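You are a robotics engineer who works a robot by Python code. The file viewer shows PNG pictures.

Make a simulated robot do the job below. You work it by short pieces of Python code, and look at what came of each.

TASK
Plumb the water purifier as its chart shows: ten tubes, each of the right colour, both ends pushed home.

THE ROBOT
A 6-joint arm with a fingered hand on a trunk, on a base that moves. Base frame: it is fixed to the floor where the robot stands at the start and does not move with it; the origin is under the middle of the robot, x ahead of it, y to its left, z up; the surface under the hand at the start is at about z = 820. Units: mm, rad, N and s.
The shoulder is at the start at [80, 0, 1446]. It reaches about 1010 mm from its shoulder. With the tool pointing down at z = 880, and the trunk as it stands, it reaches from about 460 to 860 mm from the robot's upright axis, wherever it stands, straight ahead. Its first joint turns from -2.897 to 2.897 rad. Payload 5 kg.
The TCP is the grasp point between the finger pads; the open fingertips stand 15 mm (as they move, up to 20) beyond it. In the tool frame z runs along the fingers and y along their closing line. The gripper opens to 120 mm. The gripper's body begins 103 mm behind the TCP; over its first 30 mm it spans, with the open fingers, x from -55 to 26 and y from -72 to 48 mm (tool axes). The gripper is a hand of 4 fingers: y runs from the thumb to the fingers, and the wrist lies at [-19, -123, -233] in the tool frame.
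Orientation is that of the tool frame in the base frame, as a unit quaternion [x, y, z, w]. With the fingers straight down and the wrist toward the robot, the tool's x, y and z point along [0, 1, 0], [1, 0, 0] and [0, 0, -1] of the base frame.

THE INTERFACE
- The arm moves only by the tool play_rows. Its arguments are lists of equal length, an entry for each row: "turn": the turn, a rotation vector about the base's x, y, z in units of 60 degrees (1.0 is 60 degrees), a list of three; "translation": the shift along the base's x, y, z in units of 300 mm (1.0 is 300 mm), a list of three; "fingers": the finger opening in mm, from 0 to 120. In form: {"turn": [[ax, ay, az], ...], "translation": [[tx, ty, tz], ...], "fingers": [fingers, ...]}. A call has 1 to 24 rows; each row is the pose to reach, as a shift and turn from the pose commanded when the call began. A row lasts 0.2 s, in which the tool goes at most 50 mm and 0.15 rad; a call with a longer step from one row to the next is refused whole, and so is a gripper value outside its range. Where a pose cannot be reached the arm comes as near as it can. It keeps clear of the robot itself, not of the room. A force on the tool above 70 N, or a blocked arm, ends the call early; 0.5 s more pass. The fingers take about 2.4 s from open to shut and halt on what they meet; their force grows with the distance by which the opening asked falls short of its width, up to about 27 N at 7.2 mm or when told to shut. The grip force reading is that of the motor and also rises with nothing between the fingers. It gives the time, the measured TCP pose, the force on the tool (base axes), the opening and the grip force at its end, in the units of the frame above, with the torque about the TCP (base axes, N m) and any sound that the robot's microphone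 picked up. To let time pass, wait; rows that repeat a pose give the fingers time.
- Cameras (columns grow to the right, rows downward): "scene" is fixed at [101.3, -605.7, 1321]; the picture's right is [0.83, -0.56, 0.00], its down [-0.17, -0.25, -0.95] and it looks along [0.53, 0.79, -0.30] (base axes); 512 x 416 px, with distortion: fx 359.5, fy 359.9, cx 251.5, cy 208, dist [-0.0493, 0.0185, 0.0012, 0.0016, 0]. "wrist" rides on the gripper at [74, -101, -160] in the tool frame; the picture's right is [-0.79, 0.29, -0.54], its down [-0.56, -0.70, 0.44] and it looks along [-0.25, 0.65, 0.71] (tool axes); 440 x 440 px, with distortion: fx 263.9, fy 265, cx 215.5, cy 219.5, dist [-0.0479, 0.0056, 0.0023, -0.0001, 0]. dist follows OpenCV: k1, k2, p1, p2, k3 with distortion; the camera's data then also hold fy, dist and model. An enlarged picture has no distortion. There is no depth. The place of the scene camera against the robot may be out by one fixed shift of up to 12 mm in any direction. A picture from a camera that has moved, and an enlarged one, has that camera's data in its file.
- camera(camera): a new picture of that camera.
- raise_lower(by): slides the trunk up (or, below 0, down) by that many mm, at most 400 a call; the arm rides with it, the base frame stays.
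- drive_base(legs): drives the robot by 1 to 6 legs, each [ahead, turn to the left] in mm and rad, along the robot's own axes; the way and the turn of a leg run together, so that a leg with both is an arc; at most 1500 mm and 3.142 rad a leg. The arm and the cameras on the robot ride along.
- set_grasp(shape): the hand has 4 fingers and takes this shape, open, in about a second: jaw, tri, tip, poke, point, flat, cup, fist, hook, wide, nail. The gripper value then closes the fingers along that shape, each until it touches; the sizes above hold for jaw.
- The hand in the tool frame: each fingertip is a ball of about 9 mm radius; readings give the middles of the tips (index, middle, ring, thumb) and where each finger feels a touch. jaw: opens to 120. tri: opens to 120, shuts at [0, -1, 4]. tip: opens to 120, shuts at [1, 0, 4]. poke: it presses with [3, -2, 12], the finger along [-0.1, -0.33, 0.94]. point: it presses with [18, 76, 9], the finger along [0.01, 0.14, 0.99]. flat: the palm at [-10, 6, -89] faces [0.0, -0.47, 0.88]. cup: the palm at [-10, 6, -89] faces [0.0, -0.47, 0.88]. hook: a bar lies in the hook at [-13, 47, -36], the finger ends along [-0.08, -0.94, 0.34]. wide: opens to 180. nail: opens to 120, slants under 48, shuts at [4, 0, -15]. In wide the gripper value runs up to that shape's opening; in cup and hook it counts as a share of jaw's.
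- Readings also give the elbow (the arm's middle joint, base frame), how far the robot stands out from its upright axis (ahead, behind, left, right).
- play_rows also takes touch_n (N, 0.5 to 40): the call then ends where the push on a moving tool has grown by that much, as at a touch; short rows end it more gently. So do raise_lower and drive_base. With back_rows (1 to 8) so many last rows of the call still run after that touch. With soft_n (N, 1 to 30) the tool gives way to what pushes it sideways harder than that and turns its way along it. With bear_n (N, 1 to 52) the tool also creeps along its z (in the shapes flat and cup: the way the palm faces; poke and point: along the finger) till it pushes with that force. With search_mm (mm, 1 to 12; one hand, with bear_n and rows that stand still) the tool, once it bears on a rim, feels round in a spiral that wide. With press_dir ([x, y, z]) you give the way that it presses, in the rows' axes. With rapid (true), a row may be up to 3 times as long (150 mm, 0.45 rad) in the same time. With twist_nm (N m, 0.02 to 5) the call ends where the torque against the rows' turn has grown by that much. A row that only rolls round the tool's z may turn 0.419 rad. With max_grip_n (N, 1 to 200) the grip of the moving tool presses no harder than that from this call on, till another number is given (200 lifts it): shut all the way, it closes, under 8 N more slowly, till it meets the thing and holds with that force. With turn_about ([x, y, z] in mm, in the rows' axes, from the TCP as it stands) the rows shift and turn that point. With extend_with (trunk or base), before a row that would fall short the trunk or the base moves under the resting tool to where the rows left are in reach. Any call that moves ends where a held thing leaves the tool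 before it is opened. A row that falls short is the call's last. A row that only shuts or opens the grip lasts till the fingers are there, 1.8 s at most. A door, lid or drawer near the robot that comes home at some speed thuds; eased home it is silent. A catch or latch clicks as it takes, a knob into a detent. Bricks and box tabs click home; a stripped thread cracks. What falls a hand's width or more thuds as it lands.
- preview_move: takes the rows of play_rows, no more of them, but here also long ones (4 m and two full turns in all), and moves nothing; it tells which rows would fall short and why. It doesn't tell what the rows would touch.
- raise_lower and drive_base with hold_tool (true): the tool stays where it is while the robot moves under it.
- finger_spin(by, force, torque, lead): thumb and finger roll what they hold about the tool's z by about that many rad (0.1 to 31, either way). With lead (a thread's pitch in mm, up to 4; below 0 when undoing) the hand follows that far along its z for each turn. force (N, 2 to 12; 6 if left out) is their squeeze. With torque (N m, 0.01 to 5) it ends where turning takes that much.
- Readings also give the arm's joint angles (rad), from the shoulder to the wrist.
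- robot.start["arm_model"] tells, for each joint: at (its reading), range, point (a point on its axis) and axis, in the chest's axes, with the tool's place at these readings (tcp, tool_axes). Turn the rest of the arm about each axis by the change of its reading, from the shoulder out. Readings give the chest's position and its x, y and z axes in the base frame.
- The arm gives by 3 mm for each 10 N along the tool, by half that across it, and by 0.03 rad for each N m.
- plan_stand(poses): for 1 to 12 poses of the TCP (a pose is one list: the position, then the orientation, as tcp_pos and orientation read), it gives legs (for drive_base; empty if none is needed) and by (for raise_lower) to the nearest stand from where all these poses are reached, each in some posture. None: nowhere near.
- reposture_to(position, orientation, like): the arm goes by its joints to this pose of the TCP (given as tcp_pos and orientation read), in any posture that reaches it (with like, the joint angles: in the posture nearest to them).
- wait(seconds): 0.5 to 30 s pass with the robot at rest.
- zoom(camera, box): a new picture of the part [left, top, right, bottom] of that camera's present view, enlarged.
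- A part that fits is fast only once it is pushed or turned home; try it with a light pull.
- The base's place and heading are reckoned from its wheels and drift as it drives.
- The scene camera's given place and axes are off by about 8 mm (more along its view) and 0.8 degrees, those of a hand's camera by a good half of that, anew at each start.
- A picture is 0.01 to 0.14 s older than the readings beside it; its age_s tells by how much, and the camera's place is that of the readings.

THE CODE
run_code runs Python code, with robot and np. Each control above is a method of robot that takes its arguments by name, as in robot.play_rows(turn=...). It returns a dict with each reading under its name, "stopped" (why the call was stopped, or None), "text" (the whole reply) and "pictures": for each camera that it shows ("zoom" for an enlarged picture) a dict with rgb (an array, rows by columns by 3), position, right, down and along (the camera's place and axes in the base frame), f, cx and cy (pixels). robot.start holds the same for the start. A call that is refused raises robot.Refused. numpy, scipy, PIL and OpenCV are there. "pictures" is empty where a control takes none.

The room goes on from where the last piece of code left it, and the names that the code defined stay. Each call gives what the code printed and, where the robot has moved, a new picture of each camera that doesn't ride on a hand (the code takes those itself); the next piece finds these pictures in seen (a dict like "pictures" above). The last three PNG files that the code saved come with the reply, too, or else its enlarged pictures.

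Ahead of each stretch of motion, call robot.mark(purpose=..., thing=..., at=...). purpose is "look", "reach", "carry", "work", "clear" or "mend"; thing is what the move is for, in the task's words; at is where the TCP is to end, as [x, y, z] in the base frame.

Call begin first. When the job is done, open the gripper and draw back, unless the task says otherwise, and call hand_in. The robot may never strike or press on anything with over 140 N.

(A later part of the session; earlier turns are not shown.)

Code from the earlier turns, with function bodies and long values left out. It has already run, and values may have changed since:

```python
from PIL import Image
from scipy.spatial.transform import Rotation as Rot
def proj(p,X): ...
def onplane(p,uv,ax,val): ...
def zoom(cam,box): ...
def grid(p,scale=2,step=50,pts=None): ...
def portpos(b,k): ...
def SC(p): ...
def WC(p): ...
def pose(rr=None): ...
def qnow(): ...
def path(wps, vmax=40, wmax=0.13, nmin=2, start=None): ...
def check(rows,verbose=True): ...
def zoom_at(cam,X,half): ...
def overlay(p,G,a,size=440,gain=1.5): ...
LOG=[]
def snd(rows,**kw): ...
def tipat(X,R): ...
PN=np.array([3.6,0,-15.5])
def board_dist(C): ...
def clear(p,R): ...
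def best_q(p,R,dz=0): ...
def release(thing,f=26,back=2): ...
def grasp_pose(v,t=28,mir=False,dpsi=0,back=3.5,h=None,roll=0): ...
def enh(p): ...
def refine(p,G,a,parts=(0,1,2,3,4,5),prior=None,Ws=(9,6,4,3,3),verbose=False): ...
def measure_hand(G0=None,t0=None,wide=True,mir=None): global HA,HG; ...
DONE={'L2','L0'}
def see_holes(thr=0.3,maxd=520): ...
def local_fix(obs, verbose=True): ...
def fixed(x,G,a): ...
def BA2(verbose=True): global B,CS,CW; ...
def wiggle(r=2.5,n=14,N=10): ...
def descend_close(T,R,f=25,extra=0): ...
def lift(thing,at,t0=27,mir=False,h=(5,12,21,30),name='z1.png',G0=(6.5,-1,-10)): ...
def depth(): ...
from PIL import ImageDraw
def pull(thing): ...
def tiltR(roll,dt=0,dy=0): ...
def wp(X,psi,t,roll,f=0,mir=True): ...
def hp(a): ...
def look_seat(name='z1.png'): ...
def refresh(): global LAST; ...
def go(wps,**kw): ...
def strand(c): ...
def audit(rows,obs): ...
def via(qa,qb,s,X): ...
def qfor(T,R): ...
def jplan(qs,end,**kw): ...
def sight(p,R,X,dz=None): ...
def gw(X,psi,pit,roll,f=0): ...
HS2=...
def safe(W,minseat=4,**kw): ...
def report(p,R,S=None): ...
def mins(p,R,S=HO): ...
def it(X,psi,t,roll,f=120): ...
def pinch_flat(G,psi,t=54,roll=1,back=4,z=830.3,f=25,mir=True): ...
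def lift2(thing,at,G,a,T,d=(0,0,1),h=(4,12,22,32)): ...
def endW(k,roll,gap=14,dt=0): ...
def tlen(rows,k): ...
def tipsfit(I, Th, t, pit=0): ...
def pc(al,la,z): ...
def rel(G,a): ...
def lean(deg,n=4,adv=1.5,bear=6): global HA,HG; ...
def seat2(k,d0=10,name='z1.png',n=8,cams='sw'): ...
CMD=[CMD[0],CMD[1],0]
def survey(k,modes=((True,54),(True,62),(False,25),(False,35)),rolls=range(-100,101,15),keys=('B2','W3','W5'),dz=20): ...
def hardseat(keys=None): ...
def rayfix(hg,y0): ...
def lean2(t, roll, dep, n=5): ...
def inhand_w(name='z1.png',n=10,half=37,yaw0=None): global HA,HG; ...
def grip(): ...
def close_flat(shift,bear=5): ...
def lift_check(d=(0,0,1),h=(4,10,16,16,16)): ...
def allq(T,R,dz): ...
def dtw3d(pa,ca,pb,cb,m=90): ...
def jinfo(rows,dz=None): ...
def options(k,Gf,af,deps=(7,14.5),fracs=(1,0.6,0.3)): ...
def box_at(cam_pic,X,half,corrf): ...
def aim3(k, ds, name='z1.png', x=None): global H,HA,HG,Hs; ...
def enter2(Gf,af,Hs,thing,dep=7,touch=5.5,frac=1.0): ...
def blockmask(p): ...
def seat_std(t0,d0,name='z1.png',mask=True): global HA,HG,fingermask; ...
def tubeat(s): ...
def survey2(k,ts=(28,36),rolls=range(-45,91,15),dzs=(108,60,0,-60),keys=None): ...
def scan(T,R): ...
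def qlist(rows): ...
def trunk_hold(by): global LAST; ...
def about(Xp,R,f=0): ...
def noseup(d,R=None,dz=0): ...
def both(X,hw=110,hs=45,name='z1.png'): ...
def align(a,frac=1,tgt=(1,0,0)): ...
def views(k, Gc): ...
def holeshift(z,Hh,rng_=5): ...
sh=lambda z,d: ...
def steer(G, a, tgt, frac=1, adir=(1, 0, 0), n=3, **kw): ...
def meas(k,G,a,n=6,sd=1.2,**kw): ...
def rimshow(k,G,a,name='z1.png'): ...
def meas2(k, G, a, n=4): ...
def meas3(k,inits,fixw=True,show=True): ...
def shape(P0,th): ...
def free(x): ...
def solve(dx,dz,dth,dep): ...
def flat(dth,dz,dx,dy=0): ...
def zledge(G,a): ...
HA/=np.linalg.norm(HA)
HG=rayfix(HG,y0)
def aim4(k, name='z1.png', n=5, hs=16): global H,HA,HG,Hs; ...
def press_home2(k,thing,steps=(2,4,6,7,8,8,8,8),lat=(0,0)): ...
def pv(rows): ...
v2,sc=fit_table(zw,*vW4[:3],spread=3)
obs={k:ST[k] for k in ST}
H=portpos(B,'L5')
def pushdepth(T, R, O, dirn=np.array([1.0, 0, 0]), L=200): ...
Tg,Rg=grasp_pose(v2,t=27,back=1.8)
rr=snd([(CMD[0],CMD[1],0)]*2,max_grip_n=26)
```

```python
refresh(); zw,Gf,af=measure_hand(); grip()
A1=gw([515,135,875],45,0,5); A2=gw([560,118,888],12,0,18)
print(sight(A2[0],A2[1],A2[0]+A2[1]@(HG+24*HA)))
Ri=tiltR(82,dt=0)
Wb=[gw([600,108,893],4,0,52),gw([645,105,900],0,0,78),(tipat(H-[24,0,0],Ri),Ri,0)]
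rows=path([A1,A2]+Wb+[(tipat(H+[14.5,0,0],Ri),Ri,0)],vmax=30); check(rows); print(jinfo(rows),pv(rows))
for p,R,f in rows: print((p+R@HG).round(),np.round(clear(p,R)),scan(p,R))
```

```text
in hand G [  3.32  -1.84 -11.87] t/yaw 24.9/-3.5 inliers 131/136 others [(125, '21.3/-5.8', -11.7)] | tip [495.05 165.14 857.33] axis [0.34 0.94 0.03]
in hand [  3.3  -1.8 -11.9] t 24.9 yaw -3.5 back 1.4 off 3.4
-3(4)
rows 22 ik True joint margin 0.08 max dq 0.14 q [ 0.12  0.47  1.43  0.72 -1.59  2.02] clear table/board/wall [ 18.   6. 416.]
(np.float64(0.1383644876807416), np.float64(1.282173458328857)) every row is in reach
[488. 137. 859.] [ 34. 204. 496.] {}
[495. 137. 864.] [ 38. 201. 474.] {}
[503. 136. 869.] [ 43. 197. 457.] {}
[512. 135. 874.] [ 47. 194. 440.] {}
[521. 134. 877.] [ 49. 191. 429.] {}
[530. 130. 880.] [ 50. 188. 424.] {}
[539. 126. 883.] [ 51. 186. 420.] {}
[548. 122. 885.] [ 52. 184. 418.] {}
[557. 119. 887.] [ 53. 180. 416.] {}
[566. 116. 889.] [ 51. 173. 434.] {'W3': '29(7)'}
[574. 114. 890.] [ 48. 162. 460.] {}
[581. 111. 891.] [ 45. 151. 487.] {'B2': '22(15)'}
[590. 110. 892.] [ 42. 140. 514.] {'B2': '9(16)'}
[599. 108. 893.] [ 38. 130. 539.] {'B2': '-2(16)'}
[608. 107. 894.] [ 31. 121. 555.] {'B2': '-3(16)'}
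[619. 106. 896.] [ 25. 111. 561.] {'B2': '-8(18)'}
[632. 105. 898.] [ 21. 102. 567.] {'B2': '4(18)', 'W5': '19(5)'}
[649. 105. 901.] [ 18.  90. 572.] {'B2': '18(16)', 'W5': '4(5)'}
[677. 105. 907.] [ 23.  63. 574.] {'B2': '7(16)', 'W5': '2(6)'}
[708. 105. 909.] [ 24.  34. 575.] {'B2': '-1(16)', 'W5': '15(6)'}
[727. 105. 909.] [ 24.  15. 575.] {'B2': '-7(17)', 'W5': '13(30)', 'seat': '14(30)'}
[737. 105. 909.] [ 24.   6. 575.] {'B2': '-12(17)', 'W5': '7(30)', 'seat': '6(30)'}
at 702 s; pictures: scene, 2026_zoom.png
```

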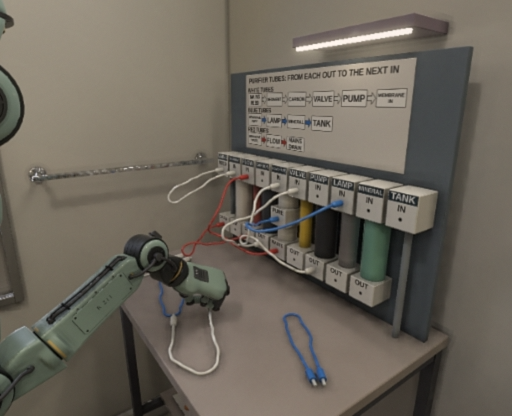

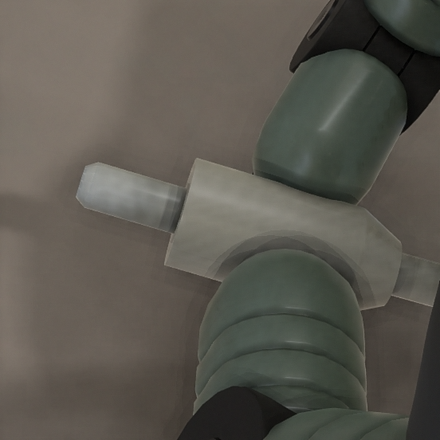

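```python
for X,psi,roll in (([520,125,870],0,0),([520,125,870],0,15),([520,125,870],-5,10),([530,125,865],5,25),([530,125,865],0,35)):
    w=gw(X,psi,0,roll); print(X,psi,roll,sight(w[0],w[1],w[0]+w[1]@(HG+26*HA)),best_q(w[0],w[1],-110))
A1=gw([505,133,866],42,0,3); A2=gw([522,126,868],0,0,12)
Wb=[gw([538,116,882],0,0,50),gw([570,108,898],0,0,82),gw([650,105,905],0,0,84),(tipat(H-[24,0,0],Ri),Ri,0)]
rows=path([A1,A2]+Wb,vmax=30); check(rows); print(jinfo(rows),pv(rows))
for p,R,f in rows: print((p+R@HG).round(),np.round(clear(p,R)),scan(p,R))
qlist(rows[5:14])
```

```text
[520, 125, 870] 0 0 -5(3) ([-0.65, 0.15, 1.9, -0.86, -2.05, 2.01], -0.04)
[520, 125, 870] 0 15 -0(26) ([-0.54, 0.11, 2.04, -0.6, -2.02, 2.06], -0.01)
[520, 125, 870] -5 10 6(3) ([-0.59, 0.15, 1.96, -0.7, -2.07, 2.12], -0.07)
[530, 125, 865] 5 25 -11(4) ([-0.42, 0.08, 2.09, -0.37, -1.93, 2.01], 0.07)
[530, 125, 865] 0 35 -1(4) ([-0.34, 0.06, 2.12, -0.2, -1.92, 2.12], 0.09)
rows 26 ik True joint margin -0.01 max dq 0.15 q [ 0.13  0.38  1.58  0.73 -1.64  2.05] clear table/board/wall [ 14.  43. 366.]
(np.float64(0.1504966832022265), np.float64(1.2729702554048463)) every row is in reach
[487. 136. 858.] [ 33. 205. 496.] {}
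[492. 136. 861.] [ 35. 204. 487.] {}
[497. 135. 863.] [ 38. 204. 455.] {}
[502. 134. 865.] [ 39. 205. 436.] {}
[506. 133. 866.] [ 40. 207. 419.] {}
[509. 131. 867.] [ 39. 211. 407.] {}
[512. 130. 867.] [ 39. 215. 395.] {}
[515. 129. 867.] [ 38. 220. 384.] {}
[517. 128. 867.] [ 37. 222. 375.] {}
[520. 127. 868.] [ 37. 220. 366.] {}
[523. 125. 868.] [ 36. 210. 368.] {}
[525. 123. 870.] [ 33. 207. 397.] {}
[528. 121. 872.] [ 32. 204. 428.] {}
[531. 120. 875.] [ 31. 202. 458.] {}
[534. 118. 879.] [ 30. 199. 488.] {'B2': '25(18)'}
[538. 116. 882.] [ 28. 196. 518.] {'B2': '14(18)'}
[542. 114. 885.] [ 24. 191. 547.] {'B2': '18(18)'}
[548. 112. 889.] [ 20. 186. 554.] {}
[555. 111. 893.] [ 17. 181. 561.] {}
[564. 109. 897.] [ 14. 174. 568.] {}
[578. 107. 899.] [ 14. 162. 572.] {}
[606. 106. 902.] [ 16. 134. 574.] {}
[640. 105. 904.] [ 18. 101. 576.] {'W5': '8(5)'}
[669. 105. 907.] [ 21.  72. 576.] {'B2': '19(16)', 'W5': '-4(5)'}
[688. 105. 909.] [ 23.  53. 575.] {'B2': '7(16)', 'W5': '4(6)'}
[698. 105. 909.] [ 24.  43. 575.] {'B2': '2(16)', 'W5': '9(6)'}
[511. 132. 854.] [-0.54 -0.07  2.18 -0.58 -1.68  1.56] 0.33
[514. 130. 855.] [-0.55 -0.03  2.15 -0.61 -1.76  1.67] 0.25
[517. 129. 855.] [-0.56  0.01  2.11 -0.63 -1.83  1.77] 0.18
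[519. 128. 855.] [-0.57  0.05  2.08 -0.65 -1.9   1.88] 0.11
[522. 127. 855.] [-0.57  0.09  2.04 -0.65 -1.97  1.98] 0.04
[525. 126. 856.] [-0.55  0.11  2.02 -0.62 -2.01  2.06] -0.01
[527. 126. 858.] [-0.48  0.1   2.07 -0.48 -1.99  2.08] 0.01
[530. 125. 861.] [-0.4   0.08  2.11 -0.34 -1.97  2.09] 0.04
[533. 125. 864.] [-0.32  0.07  2.15 -0.19 -1.95  2.1 ] 0.06
at 702 s; pictures: scene
```

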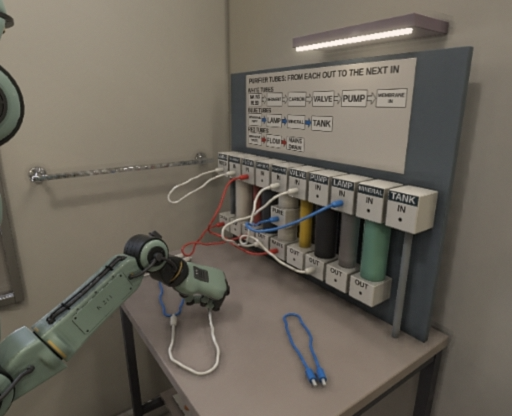

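```python
W=[gw([503,132,872],46,0,22),gw([523,122,886],22,0,53),gw([560,110,902],4,0,79),gw([645,105,906],0,0,84),(tipat(H-[20,0,0],Ri),Ri,0)]
rows=path(W,vmax=30); check(rows); print(jinfo(rows),pv(rows))
for p,R,f in rows[::2]: print((p+R@HG).round(),np.round(clear(p,R)),scan(p,R))
```

```text
rows 21 ik True joint margin 0.05 max dq 0.12 q [ 0.13  0.39  1.56  0.73 -1.64  2.05] clear table/board/wall [ 19.  39. 483.]
(np.float64(0.12117722258478159), np.float64(1.2983055453894616)) every row is in reach
[487. 136. 858.] [ 32. 204. 500.] {}
[494. 135. 865.] [ 33. 200. 486.] {}
[502. 132. 871.] [ 34. 199. 483.] {}
[509. 129. 877.] [ 33. 201. 506.] {}
[516. 125. 881.] [ 31. 202. 532.] {}
[524. 121. 887.] [ 28. 181. 540.] {'B2': '11(18)'}
[538. 116. 895.] [ 23. 173. 553.] {'B2': '26(18)'}
[559. 110. 902.] [ 19. 166. 567.] {}
[612. 106. 905.] [ 19. 124. 573.] {}
[673. 105. 908.] [ 22.  68. 575.] {'B2': '16(16)', 'W5': '-2(5)'}
[702. 105. 909.] [ 24.  39. 575.] {'B2': '1(16)', 'W5': '11(6)'}
at 702 s; pictures: scene
```

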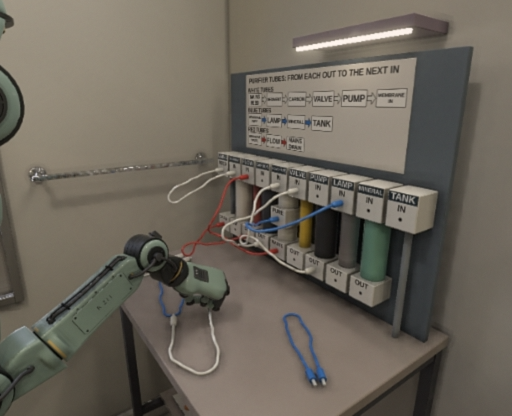

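```python
W=[gw([503,132,872],46,0,22),gw([523,122,886],22,0,53),gw([560,110,902],4,0,79),gw([628,105,906],0,0,83)]
rows=safe(W,vmax=30); rr=go(W,vmax=30)
zw,Gf,af=measure_hand(); grip()
wB=WC(robot.camera(camera='wrist')['pictures']['wrist']); grid(dict(rgb=enh(wB)),2).save('z1.png')
```

```text
rows 19 ik True joint margin 0.05 max dq 0.12 q [ 0.15  0.21  1.8   0.76 -1.7   2.08] clear table/board/wall [ 19. 113. 483.]
seated plugs 87.2 board 113.3
rows 19 ik True joint margin 0.05 max dq 0.12 q [ 0.15  0.21  1.8   0.76 -1.7   2.08] clear table/board/wall [ 19. 113. 483.]
t 705.8 {'stopped': None, 'tcp_pos': [629.8, 115.4, 903.5], 'wrist_force': [-0.7, -0.1, 0.3], 'ft_torque': [0.0, -0.01, 0.0], 'finger_gap': 3.7, 'grasp_force': 11.3} tips [8.5, 9.1, -14.2] [1.3, -17.4, -16.2]
   touch: [[4.6, 2.7, -12.4], -, -, [3.4, -11.0, -12.2]] | joints allow a turn about the tool's z of: [1.222, -4.363]
settled by [ 1.14  0.41 -0.94]
in hand G [ 1.99 -1.27 -8.52] t/yaw 22.0/-10.9 inliers 123/136 others [(97, '31.8/-4.3', -10.1)] | tip [658.95 106.39 908.9 ] axis [ 0.99 -0.04  0.13]
in hand [ 2.  -1.3 -8.5] t 22.0 yaw -10.9 back 1.3 off 7.1
at 706 s; pictures: scene, z1.png
```

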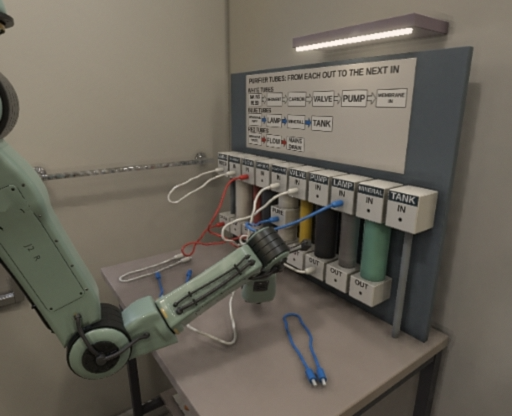

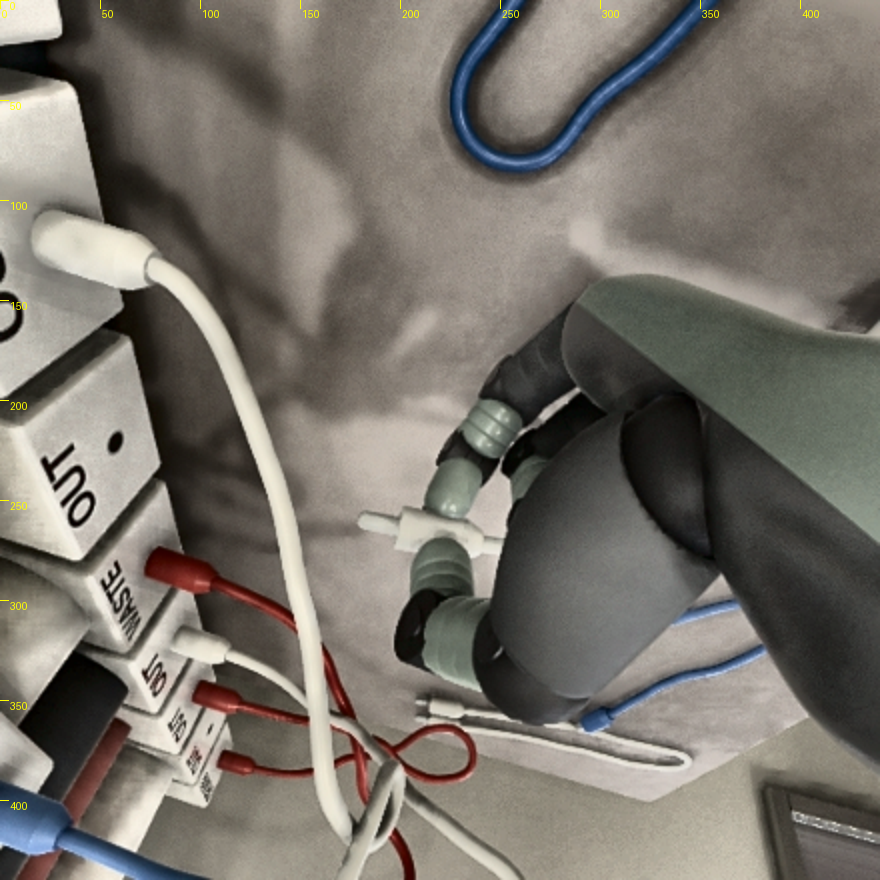

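```python
refresh(); zw,Gf,af=measure_hand(); grip(); overlay(dict(zw,rgb=enh(zw)),Gf,af,gain=1.0).resize((660,660)).save('z1.png')
```

```text
in hand G [ 2.03 -1.32 -8.57] t/yaw 21.8/-10.9 inliers 121/135 others [(99, '31.5/-4.6', -9.7)] | tip [658.96 106.27 908.99] axis [ 0.99 -0.04  0.13]
in hand [ 2.  -1.3 -8.6] t 21.8 yaw -10.9 back 1.3 off 7.0
at 706 s; pictures: z1.png
```

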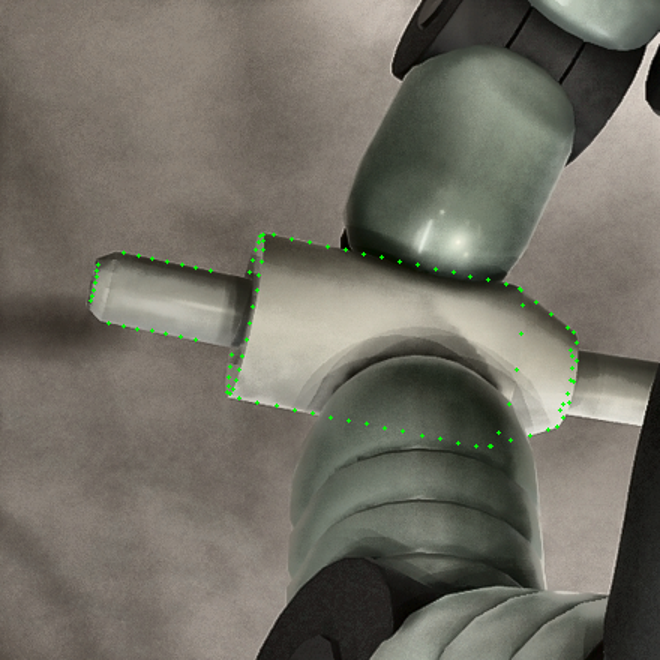

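```python
ob=see_holes(thr=0.7); x=local_fix(ob); G2,a2=fixed(x,Gf,af); d=G2+30*a2-H; Hs=Gf+30*af-d; print(d,Hs-H)
p_,R_=pose()
for roll,dt in ((82,0),(82,3),(82,-3),(76,0),(88,0)):
    R=tiltR(roll,dt); T=tipat(H+[14.5,0,0],R); C=T+HS2[:,:3]@R.T; b=board_dist(C)-HS2[:,3]; print(roll,dt,R@HA,R[:,2].round(2),np.round(clear(T,R),1),[(int(i),round(float(b[i]),1)) for i in np.argsort(b)[:2]],scan(T,R),np.degrees(Rot.from_matrix(R@R_.T).as_rotvec()).round(1))
```

```text
holes [('L1', 0.76, [0.0, 0.1]), ('L5', 1.15, [-0.0, -0.0])] fix [-0.2  -0.14  0.2 ] [ 0.21 -0.03  0.11] sd [0.83 0.93 0.97]
[-93.25   1.48  -0.26] [ 0.18  0.11 -0.18]
82 0 [1. 0. 0.] [ 0.37  0.91 -0.2 ] [ 27.4 -11.5 578.4] [(18, -9.9), (5, 0.5)] {'B2': '-18(17)', 'W5': '9(30)', 'seat': '6(30)'} [-0.7  7.7  2.2]
82 3 [ 1.   -0.05  0.01] [ 0.41  0.89 -0.21] [ 27.5  -3.  576.7] [(18, -2.2), (5, 0.9)] {'B2': '-22(17)', 'W5': '9(30)', 'seat': '8(30)'} [-1.1  7.3 -0.8]
82 -3 [ 1.    0.05 -0.01] [ 0.32  0.93 -0.19] [ 27.3 -19.4 580.1] [(18, -16.3), (5, 0.0)] {'B2': '-13(17)', 'W5': '8(30)', 'seat': '4(30)'} [-0.3  8.   5.1]
76 0 [1. 0. 0.] [ 0.37  0.88 -0.29] [ 32.7 -14.  573.9] [(18, -13.7), (5, 0.6)] {'B2': '-38(17)', 'W5': '9(25)', 'seat': '6(17)'} [-6.7  7.8  1.8]
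88 0 [1. 0. 0.] [ 0.37  0.93 -0.1 ] [ 22.7  -5.2 581. ] [(18, -0.8), (5, 0.1)] {'B2': '5(17)', 'W5': '8(30)', 'seat': '5(30)'} [5.3 7.5 2.6]
at 706 s; pictures: 2043_zoom.png, 2044_zoom.png
```

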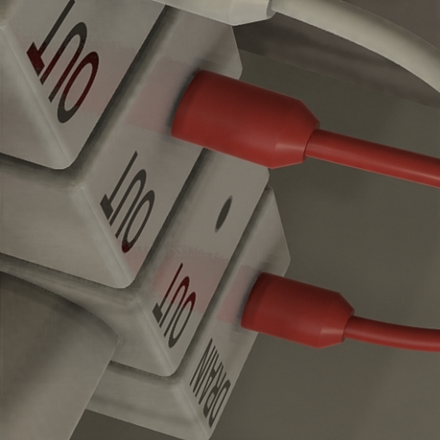

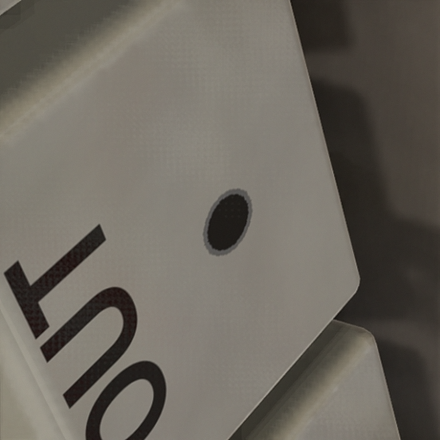

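```python
Ri=Rot.from_euler('Y',-2,degrees=True).as_matrix()@tiltR(86,2); print(Ri@HA)
T=tipat(H+[14.5,0,0],Ri); C=T+HS2[:,:3]@Ri.T; b=board_dist(C)-HS2[:,3]; print(np.round(clear(T,Ri),1),[(int(i),round(float(b[i]),1)) for i in np.argsort(b)[:3]],scan(T,Ri))
W=[(tipat(Hs-[45,0,1],Ri),Ri,0),(tipat(Hs-[9,0,0],Ri),Ri,0)]
rows=safe(W,vmax=26); rr=go(W,vmax=26)
def aim5(k,name='z1.png'):
    # wrist camera only
    global H,Hs
    H=portpos(B,k); refresh(); ob=see_holes(thr=0.5); x=local_fix(ob) if ob else np.zeros(6); zw,Gf,af=measure_hand(); grip(); G2,a2=fixed(x,Gf,af); d=G2+30*a2-H; Hs=Gf+30*af-d
    print('TIP-HOLE',d,'axis deg',np.degrees(a2[1:]),'seen',[o[0] for o in ob])
    ims=[np.array(overlay(dict(zw,rgb=enh(zw)),Gf,af,gain=1.0))]+[np.array(grid(z,1,0,uv)) for kk,z,uv,sc in ob if kk==k]
    Image.fromarray(np.hstack(ims)).save(name); return Gf,af
Gf,af=aim5('L5')
```

```text
[ 1.   -0.03  0.04]
[ 22.5   0.8 579.3] [(5, 1.5), (18, 3.4), (1, 4.3)] {'B2': '-3(17)', 'W5': '9(30)', 'seat': '6(30)'}
rows 6 ik True joint margin 0.29 max dq 0.10 q [ 0.15  0.45  1.44  0.79 -1.68  2.08] clear table/board/wall [ 20.  23. 576.]
seated plugs 15.7 board 24.1
rows 6 ik True joint margin 0.29 max dq 0.10 q [ 0.15  0.45  1.44  0.79 -1.68  2.08] clear table/board/wall [ 20.  23. 576.]
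t 707.6 {'stopped': None, 'tcp_pos': [713.4, 114.2, 904.5], 'wrist_force': [-1.3, -0.5, -0.8], 'ft_torque': [0.02, -0.12, -0.01], 'finger_gap': 3.0, 'grasp_force': 25.3} tips [6.1, 9.4, -13.6] [1.3, -17.4, -16.2]
   touch: [[2.8, 3.6, -11.2], -, -, [3.3, -10.7, -10.7]] | joints allow a turn about the tool's z of: [1.222, -2.967]
settled by [ 1.54 -0.23  0.2 ]
in hand G [ 2.11 -1.78 -9.67] t/yaw 21.8/-9.8 inliers 119/139 others [(108, '27.5/-6.3', -9.7)] | tip [743.25 103.44 907.93] axis [ 1.   -0.03  0.02]
in hand [ 2.1 -1.8 -9.7] t 21.8 yaw -9.8 back 1.1 off 6.0
TIP-HOLE [-8.79 -1.23 -1.51] axis deg [-1.92  0.94] seen []
at 708 s; pictures: scene, z1.png
```

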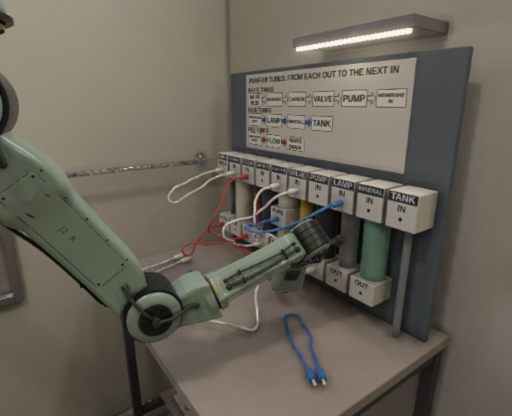

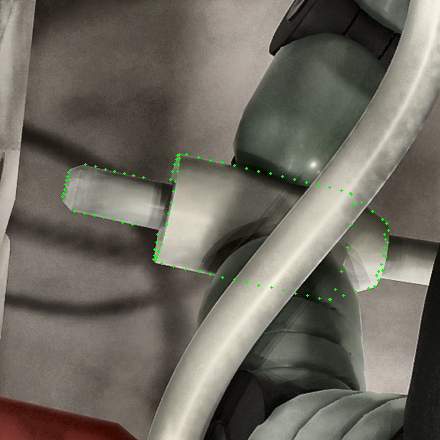

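```python
wB=WC(robot.camera(camera='wrist')['pictures']['wrist']); grid(dict(rgb=enh(wB)),2).save('z2.png')
z=WC(zoom_at('wrist',H-[4,0,0],30)); th=np.linspace(0,2*np.pi,20); ring=H+np.c_[0*th,4.4*np.cos(th),4.4*np.sin(th)]
im=overlay(dict(z,rgb=enh(z)),Gf,af,gain=1.0); d=ImageDraw.Draw(im)
for u,v in proj(z,ring): d.point([u,v],fill=(255,0,0))
im.resize((880,880),Image.BICUBIC).save('z1.png'); print(wB['position'])
for k in ('L4','L6'):
    Hk=portpos(B,k); z=WC(zoom_at('wrist',Hk-[16,0,0],45)); G_,a_,ng,n=refine(z,Hk-[15.7,0,0],np.array([1.,0,0]),parts=(0,1,3,5),prior=lambda G,a:np.r_[a[1:]/0.03]); o=np.array(z['position']); r=(G_-o)/np.linalg.norm(G_-o); e=G_-(Hk-[15.7,0,0]); print(k,ng,n,e,'across',e-(e@r)*r)
```

```text
[ 734.16  -52.34 1016.03]
L4 135 135 [ 0.37  7.62 -3.52] across [ 0.31 -0.02 -0.04]
L6 115 135 [0.21 0.8  0.67] across [0.21 0.83 0.64]
at 708 s; pictures: z2.png, z1.png
```

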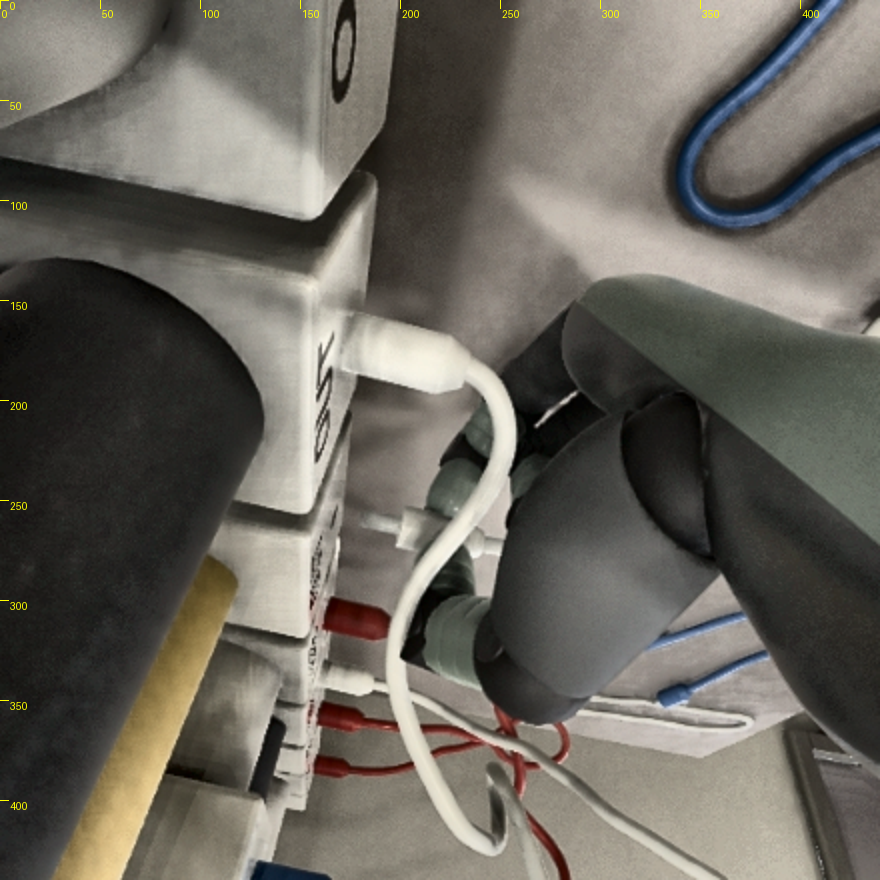

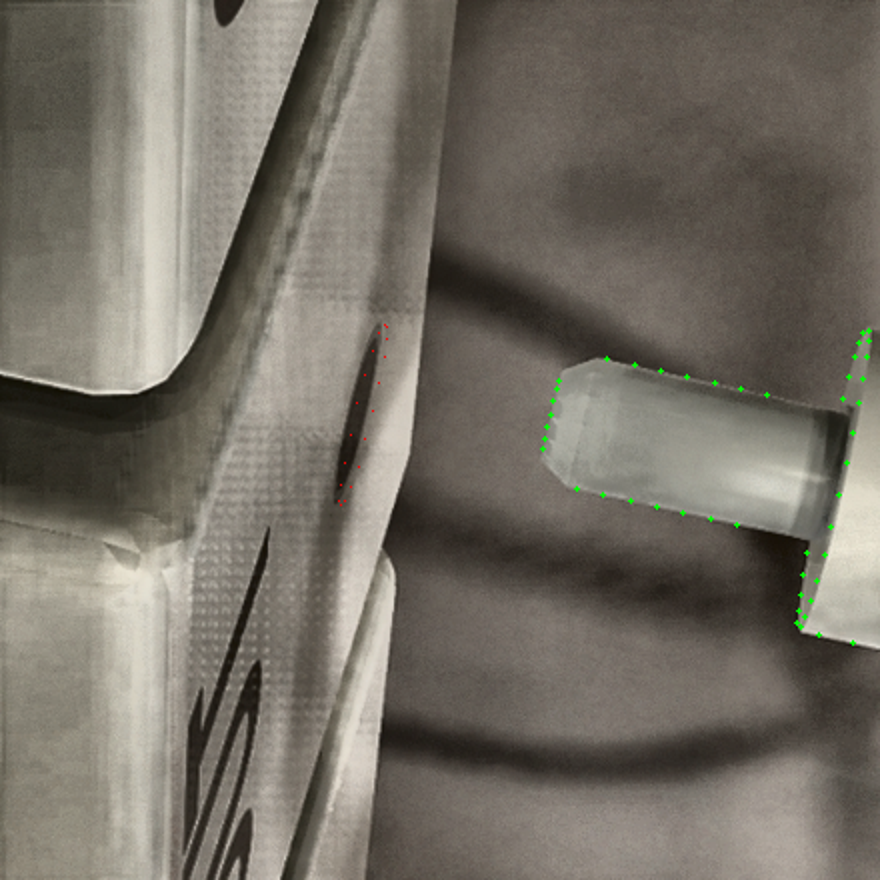

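```python
rr=enter2(Gf,af,Hs,'white plug into VALVE OUT',dep=7,touch=5.5,frac=0.01)
zw,Gf,af=measure_hand(wide=False); grip(); print('tip-hole',Gf+30*af-Hs)
overlay(dict(zw,rgb=enh(zw)),Gf,af,gain=1.0).resize((660,660)).save('z1.png')
```

```text
clearance at entry [ 23.9   7.2 578. ] home [ 23.9   0.2 578. ] seated 6(30)
t 709.1 {'stopped': None, 'tcp_pos': [727.7, 115.4, 906.1], 'wrist_force': [-5.5, 1.0, -1.8], 'ft_torque': [0.05, -0.09, 0.0], 'finger_gap': 2.5, 'grasp_force': 26.2} tips [5.8, 10.2, -13.1] [0.2, -16.0, -16.0]
   touch: [[2.6, 4.3, -10.7], -, -, [1.6, -10.4, -11.4]] | joints allow a turn about the tool's z of: [1.047, -2.793]
depth by hand 4.7 tip-hole [4.68 0.13 0.58]
in hand G [  1.85  -1.66 -10.12] t/yaw 25.7/-9.9 inliers 96/131 others [(62, '20.3/-12.8', -8.6), (61, '36.8/-3.9', -12.4)] | tip [756.29 106.5  909.93] axis [1.   0.03 0.02]
in hand [  1.9  -1.7 -10.1] t 25.7 yaw -9.9 back 1.0 off 5.6
tip-hole [4.25 1.82 0.48]
at 709 s; pictures: scene, z1.png
```

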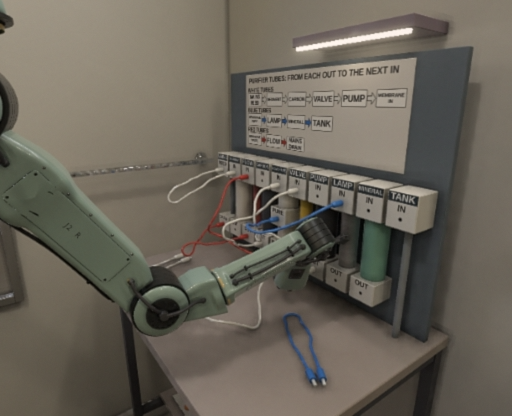

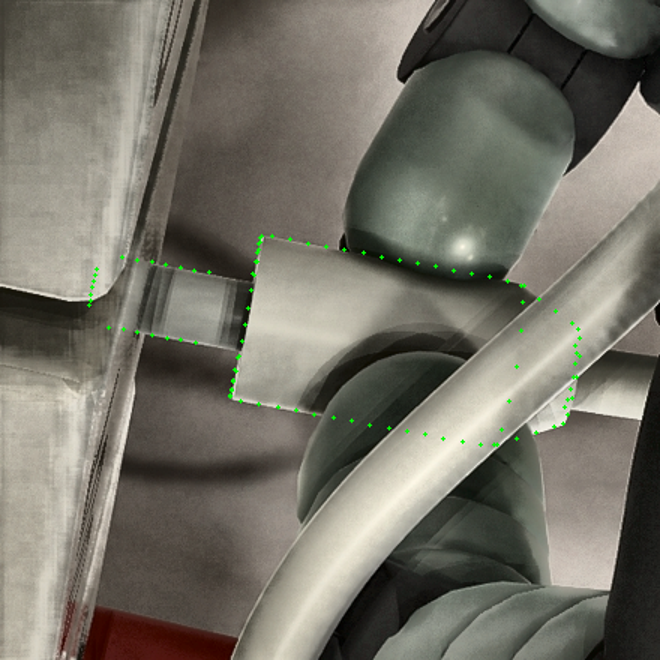

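```python
print(press_home2('L5','white plug in VALVE OUT',steps=(2,4,6,8,9,9,9,9),lat=(0.2,-0.6)))
```

```text
t 710.9 {'stopped': None, 'tcp_pos': [734.4, 113.9, 906.1], 'wrist_force': [-15.7, 0.8, -0.3], 'ft_torque': [0.09, -0.16, -0.17], 'finger_gap': 1.9, 'grasp_force': 26.4} tips [5.0, 10.0, -13.9] [-2.0, -15.7, -15.0]
   mean force: [-14.46, 0.6, 0.01] | touch: [[1.5, 4.1, -9.8], -, -, [1.4, -10.0, -10.0]] | joints allow a turn about the tool's z of: [0.873, -2.793]
depth 10.2
False
at 711 s; pictures: scene, z1.png
```

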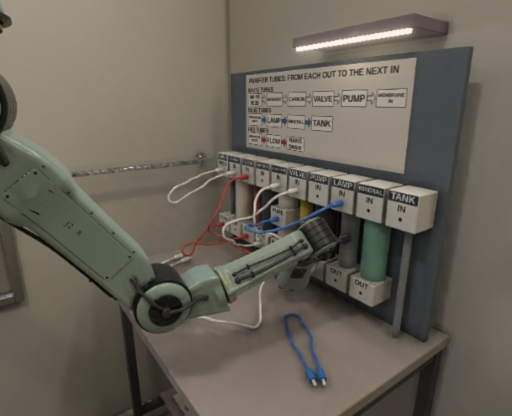

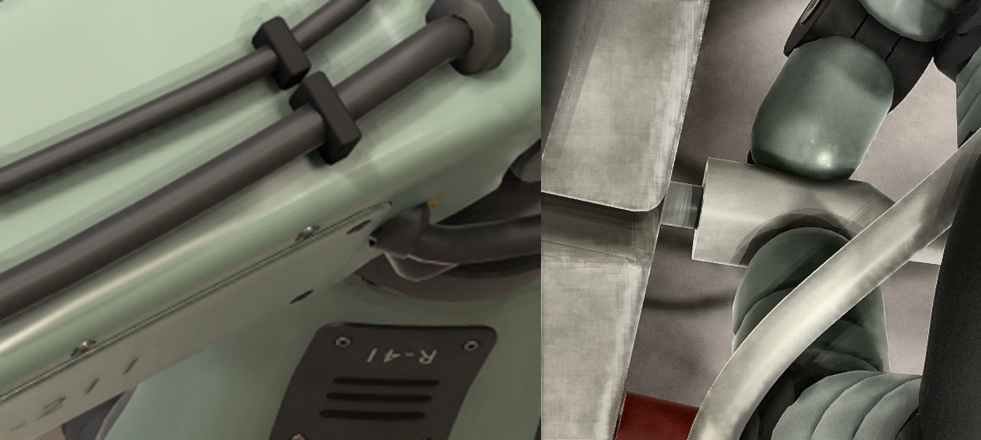

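```python
rr=wiggle(r=2.2,n=18); print('depth %.1f'%depth()); look_seat()
```

```text
t 713.3 {'stopped': None, 'tcp_pos': [737.5, 114.5, 905.2], 'wrist_force': [-17.8, -0.5, 2.4], 'ft_torque': [0.09, -0.19, -0.18], 'finger_gap': 1.9, 'grasp_force': 26.2} tips [5.0, 10.0, -13.9] [-2.9, -16.9, -16.0]
   touch: [[2.1, 4.1, -9.7], -, -, [0.3, -10.3, -10.2]] | joints allow a turn about the tool's z of: [0.873, -2.793]
depth 13.3
at 713 s; pictures: scene, z1.png
```

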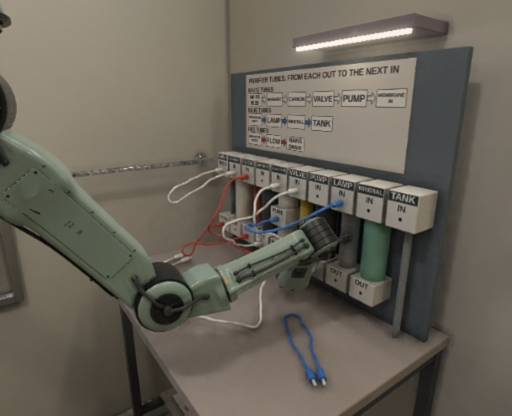

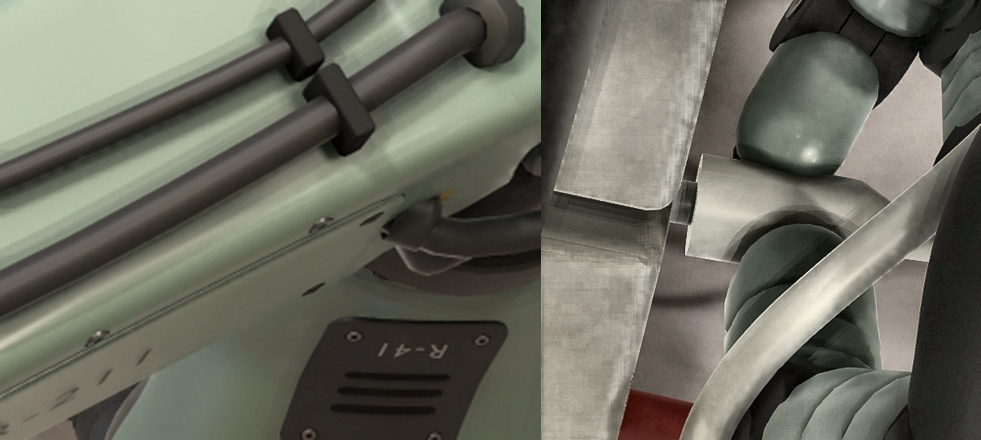

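```python
rr=snd([(CMD[0]+[dx,0,0.5],CMD[1],0) for dx in (1.5,3,4,4,4,4,4)],bear_n=19,press_dir=[1,0,0]); print('depth %.1f'%depth()); look_seat()
```

```text
t 714.9 {'stopped': None, 'tcp_pos': [739.1, 115.3, 905.3], 'wrist_force': [-18.4, -0.7, 0.4], 'ft_torque': [0.11, -0.14, -0.23], 'finger_gap': 2.2, 'grasp_force': 26.1} tips [5.0, 10.0, -13.9] [-2.6, -15.1, -16.1]
   mean force: [-17.39, -0.31, -0.35] | touch: [[2.1, 4.4, -10.3], -, -, [-0.1, -9.6, -11.3]] | joints allow a turn about the tool's z of: [0.873, -2.793] | heard: snap
depth 15.0
at 715 s; pictures: scene, z1.png
```

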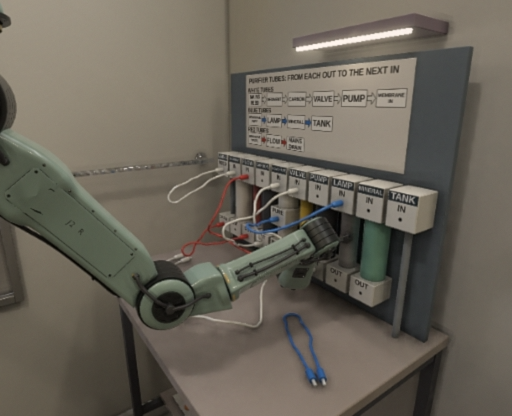

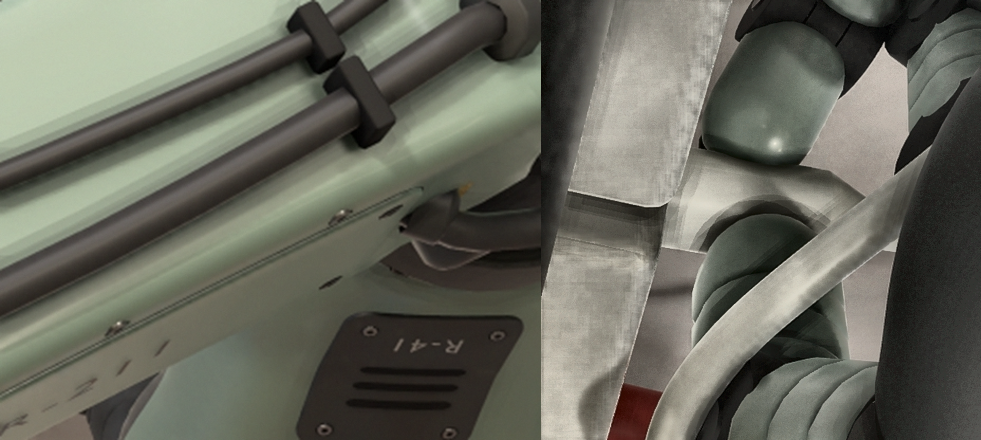

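```python
pull('white plug in VALVE OUT'); DONE.add('L5'); obs['seat']=hardseat()
release('white plug in VALVE OUT',f=24)
p_,R_=pose()
W=[(p_-17*R_[:,2]+[-6,0,0],R_,24),(p_-22*R_[:,2]+[-60,0,2],R_,26),(p_-22*R_[:,2]+[-150,-4,8],R_,26)]
rows=path(W,vmax=34); check(rows); print(pv(rows)); 
for p,R,f in rows: print(p.round(),scan(p,R))
rr=go(W,vmax=34)
wB=WC(robot.camera(camera='wrist')['pictures']['wrist']); grid(dict(rgb=enh(wB)),2).save('z1.png'); zs=SC(zoom('scene',[120,200,320,362])); grid(zs,2).save('z2.png')
```

```text
pull 5.3 N, hand moved -0.9
rows 7 ik True joint margin 0.15 max dq 0.13 q [ 0.26  0.16  1.91  0.85 -1.86  2.14] clear table/board/wall [ 23.  10. 592.]
every row is in reach
[729. 101. 906.] {'B2': '11(17)', 'W5': '14(10)', 'seat': '11(1)'}
[708.  96. 908.] {'B2': '19(16)', 'W5': '10(8)', 'seat': '22(1)'}
[674.  94. 909.] {'W5': '-3(1)'}
[642.  92. 911.] {'W5': '11(5)'}
[610.  90. 913.] {}
[589.  90. 915.] {}
[578.  89. 916.] {}
rows 7 ik True joint margin 0.15 max dq 0.13 q [ 0.26  0.16  1.91  0.85 -1.86  2.14] clear table/board/wall [ 23.  10. 592.]
t 718.8 {'stopped': None, 'tcp_pos': [577.8, 89.6, 916.2], 'wrist_force': [0.1, -0.3, 0.2], 'ft_torque': [0.02, 0.02, -0.02], 'finger_gap': 26.6, 'grasp_force': 0.0} tips [4.4, 21.5, -15.1] [2.8, -23.4, -17.1]
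   joints allow a turn about the tool's z of: [0.349, -4.014]
settled by [0.93 0.36 1.61]
at 719 s; pictures: scene, z1.png, z2.png
```

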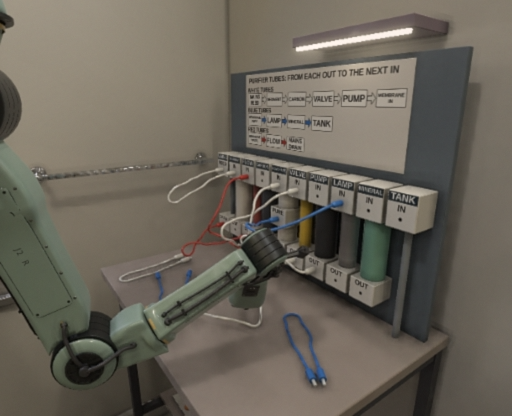

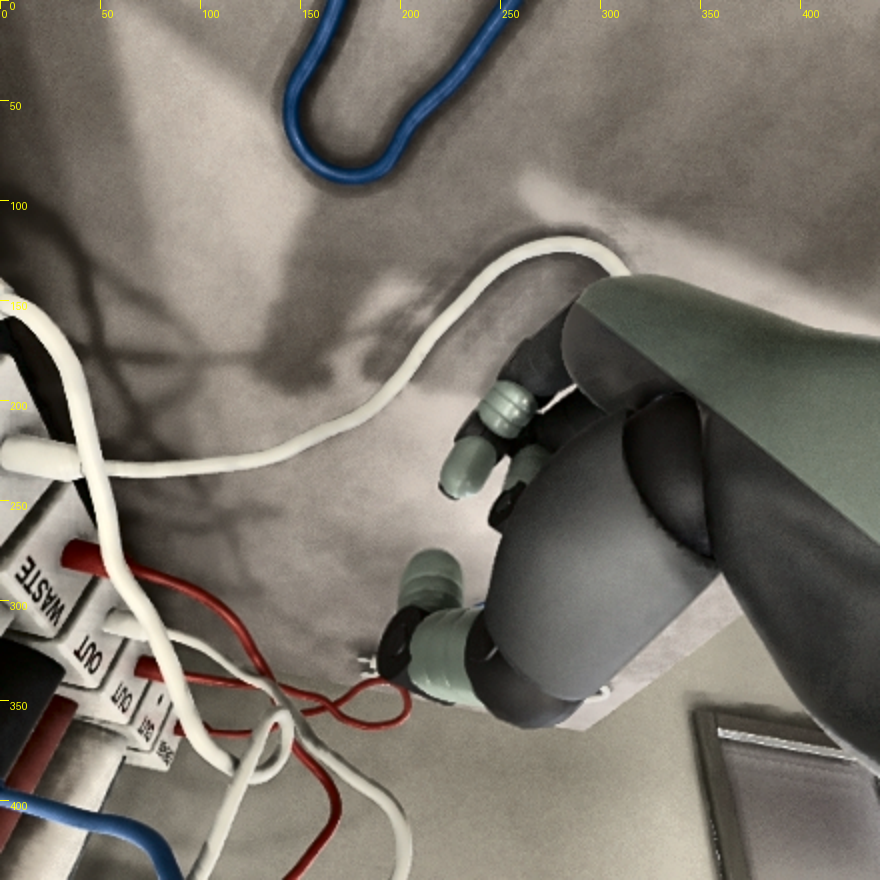

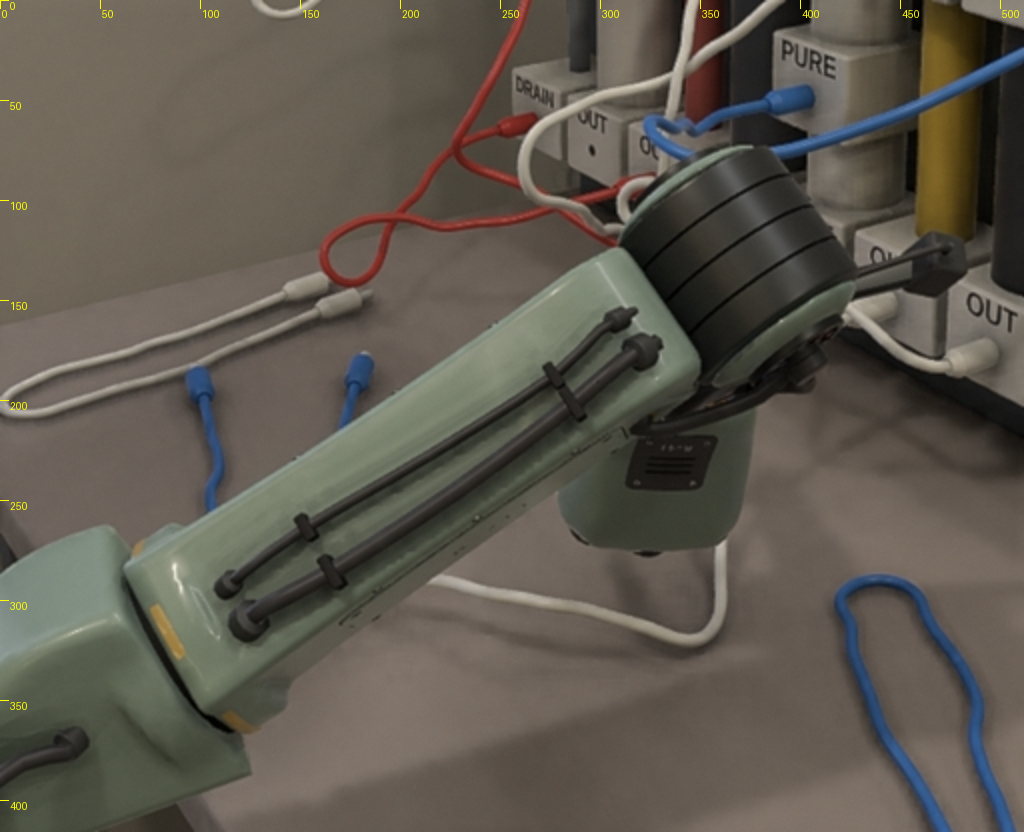

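```python
for u in [(360,275),(360,305),(345,320),(320,313),(290,303),(250,297),(217,290)]: print(onplane(zs,u,2,823.5).round())
for u in [(135,230),(180,208),(215,165),(250,130),(285,122),(312,135)]: print('w',onplane(wB,u,2,823.5).round())
for psi,X in ((115,(440,170)),(130,(430,160)),(100,(450,170))):
    for t,roll in ((26,0),):
        T,R=grasp_pose([X[0],X[1],psi],t=t,back=2); print(psi,allq(T,R,-110)[:2])
```

```text
[607.  65. 824.]
[576.  22. 824.]
[550.  11. 824.]
[537.  33. 824.]
[522.  64. 824.]
[495.  95. 824.]
[474. 124. 824.]
w [676. 182. 824.]
w [624. 128. 824.]
w [598.  63. 824.]
w [576.  22. 824.]
w [551.   8. 824.]
w [526.  13. 824.]
115 [([-0.04, -0.17, 2.12, 0.6, -1.44, -0.17], 0.45), ([-0.04, -0.17, 2.12, -2.55, 1.44, 2.97], 0.03)]
130 [([0.03, -0.09, 2.04, 0.72, -1.63, -0.41], 0.38), ([0.03, -0.09, 2.04, -2.42, 1.63, 2.74], 0.27)]
100 [([-0.12, -0.24, 2.18, 0.41, -1.28, 0.12], 0.39), ([-0.12, -0.24, 2.18, -2.73, 1.28, -3.03], -0.02)]
at 719 s; pictures: none, as the robot has not moved
```

```python
def wq(X,psi,t,roll,f=26): return wp(X,psi,t,roll,f,mir=False)
p_,R_=pose(); print(p_+R_@PN)
W=[wq([530,100,920],25,24,68),wq([480,135,925],70,25,35),wq([436,172,925],120,26,0)]
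rows=path(W); check(rows); audit(rows,obs); print(jinfo(rows),pv(rows)); print(pv(path(W+[wq([425,190,832],125,26,0)])))
```

```text
[575.78  74.4  919.36]
rows 22 ik True joint margin -0.10 max dq 0.12 q [-0.03 -0.05  2.29  0.64 -1.74 -0.06] clear table/board/wall [ 32. 146. 481.]
audit (mm,row,part) {'B2': (33, 4, 18), 'W3': (43, 17, 4), 'W5': (71, 0, 5), 'R1': (223, 21, 3), 'R2': (139, 17, 3), 'W2': (245, 21, 3), 'seat': (120, 2, 18)} forearm low 911
(np.float64(0.12071890220736121), np.float64(1.735377064594041)) would fall short: row 5, 6, 7, 8, 9, 10, 11, 12, 13, 14 (row 5: joint 5 at its end (1 is at the shoulder); short by 6.0 mm and 0.07 rad; another posture of the arm reaches the last pose; with extend_w
would fall short: row 5, 6, 7, 8, 9, 10, 11, 12, 13 (row 5: joint 5 at its end (1 is at the shoulder); short by 6.0 mm and 0.07 rad; another posture of the arm reaches the last pose; with extend_with
at 719 s; pictures: scene
```

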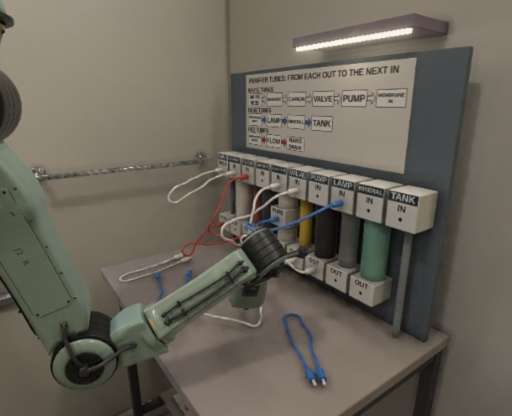

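```python
end=wq([436,172,915],120,26,0); qe=qfor(end[0],end[1]); q0=qnow(); print(q0,qe)
for X in ([505,125,925],[520,125,935]):
    qm=via(q0,qe,0.5,X); Wj,rows=jplan([q0,qm,qe],end); audit(rows,dict(obs,own=strand(np.array([[721,105,909],[650,95,890],[600,60,850],[555,10,824]])))); print(jinfo(rows),pv(rows))
for p,R,f in rows[::2]: print(p.round(),R[:,2].round(2),np.round(clear(p,R)))
```

```text
[ 0.25  0.16  1.91  0.85 -1.87  2.15] [-0.03 -0.06  2.27  0.64 -1.71 -0.08]
rows 20 ik True joint margin 0.14 max dq 0.13 q [-0.03 -0.06  2.27  0.64 -1.71 -0.08] clear table/board/wall [ 34. 147. 487.]
audit (mm,row,part) {'B2': (46, 3, 7), 'W3': (44, 16, 4), 'W5': (70, 0, 5), 'R1': (220, 19, 3), 'R2': (135, 15, 3), 'W2': (248, 19, 3), 'seat': (125, 2, 18), 'own': (21, 0, 3)} forearm low 911
(np.float64(0.12820891677123925), np.float64(1.7086271011790062)) every row is in reach
rows 20 ik True joint margin 0.14 max dq 0.13 q [-0.03 -0.06  2.27  0.64 -1.71 -0.08] clear table/board/wall [ 34. 146. 487.]
audit (mm,row,part) {'B2': (38, 11, 14), 'W3': (38, 16, 4), 'W5': (69, 0, 5), 'R1': (220, 19, 3), 'R2': (125, 14, 3), 'W2': (248, 19, 3), 'seat': (122, 2, 18), 'own': (21, 0, 3)} forearm low 911
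(np.float64(0.12733734270136177), np.float64(1.7086271212318134)) every row is in reach
[576.  91. 918.] [ 0.37  0.92 -0.12] [ 34. 147. 603.]
[567.  98. 926.] [ 0.24  0.96 -0.13] [ 44. 148. 594.]
[555. 107. 932.] [ 0.09  0.98 -0.17] [ 56. 161. 583.]
[541. 115. 935.] [-0.05  0.97 -0.25] [ 67. 162. 573.]
[526. 122. 935.] [-0.16  0.92 -0.35] [ 71. 159. 566.]
[512. 129. 933.] [-0.25  0.85 -0.47] [ 76. 161. 561.]
[494. 139. 927.] [-0.31  0.75 -0.59] [ 78. 172. 549.]
[475. 152. 917.] [-0.32  0.63 -0.71] [ 80. 192. 531.]
[454. 164. 908.] [-0.29  0.51 -0.81] [ 83. 211. 511.]
[437. 173. 901.] [-0.23  0.4  -0.89] [ 86. 228. 492.]
at 719 s; pictures: scene
```

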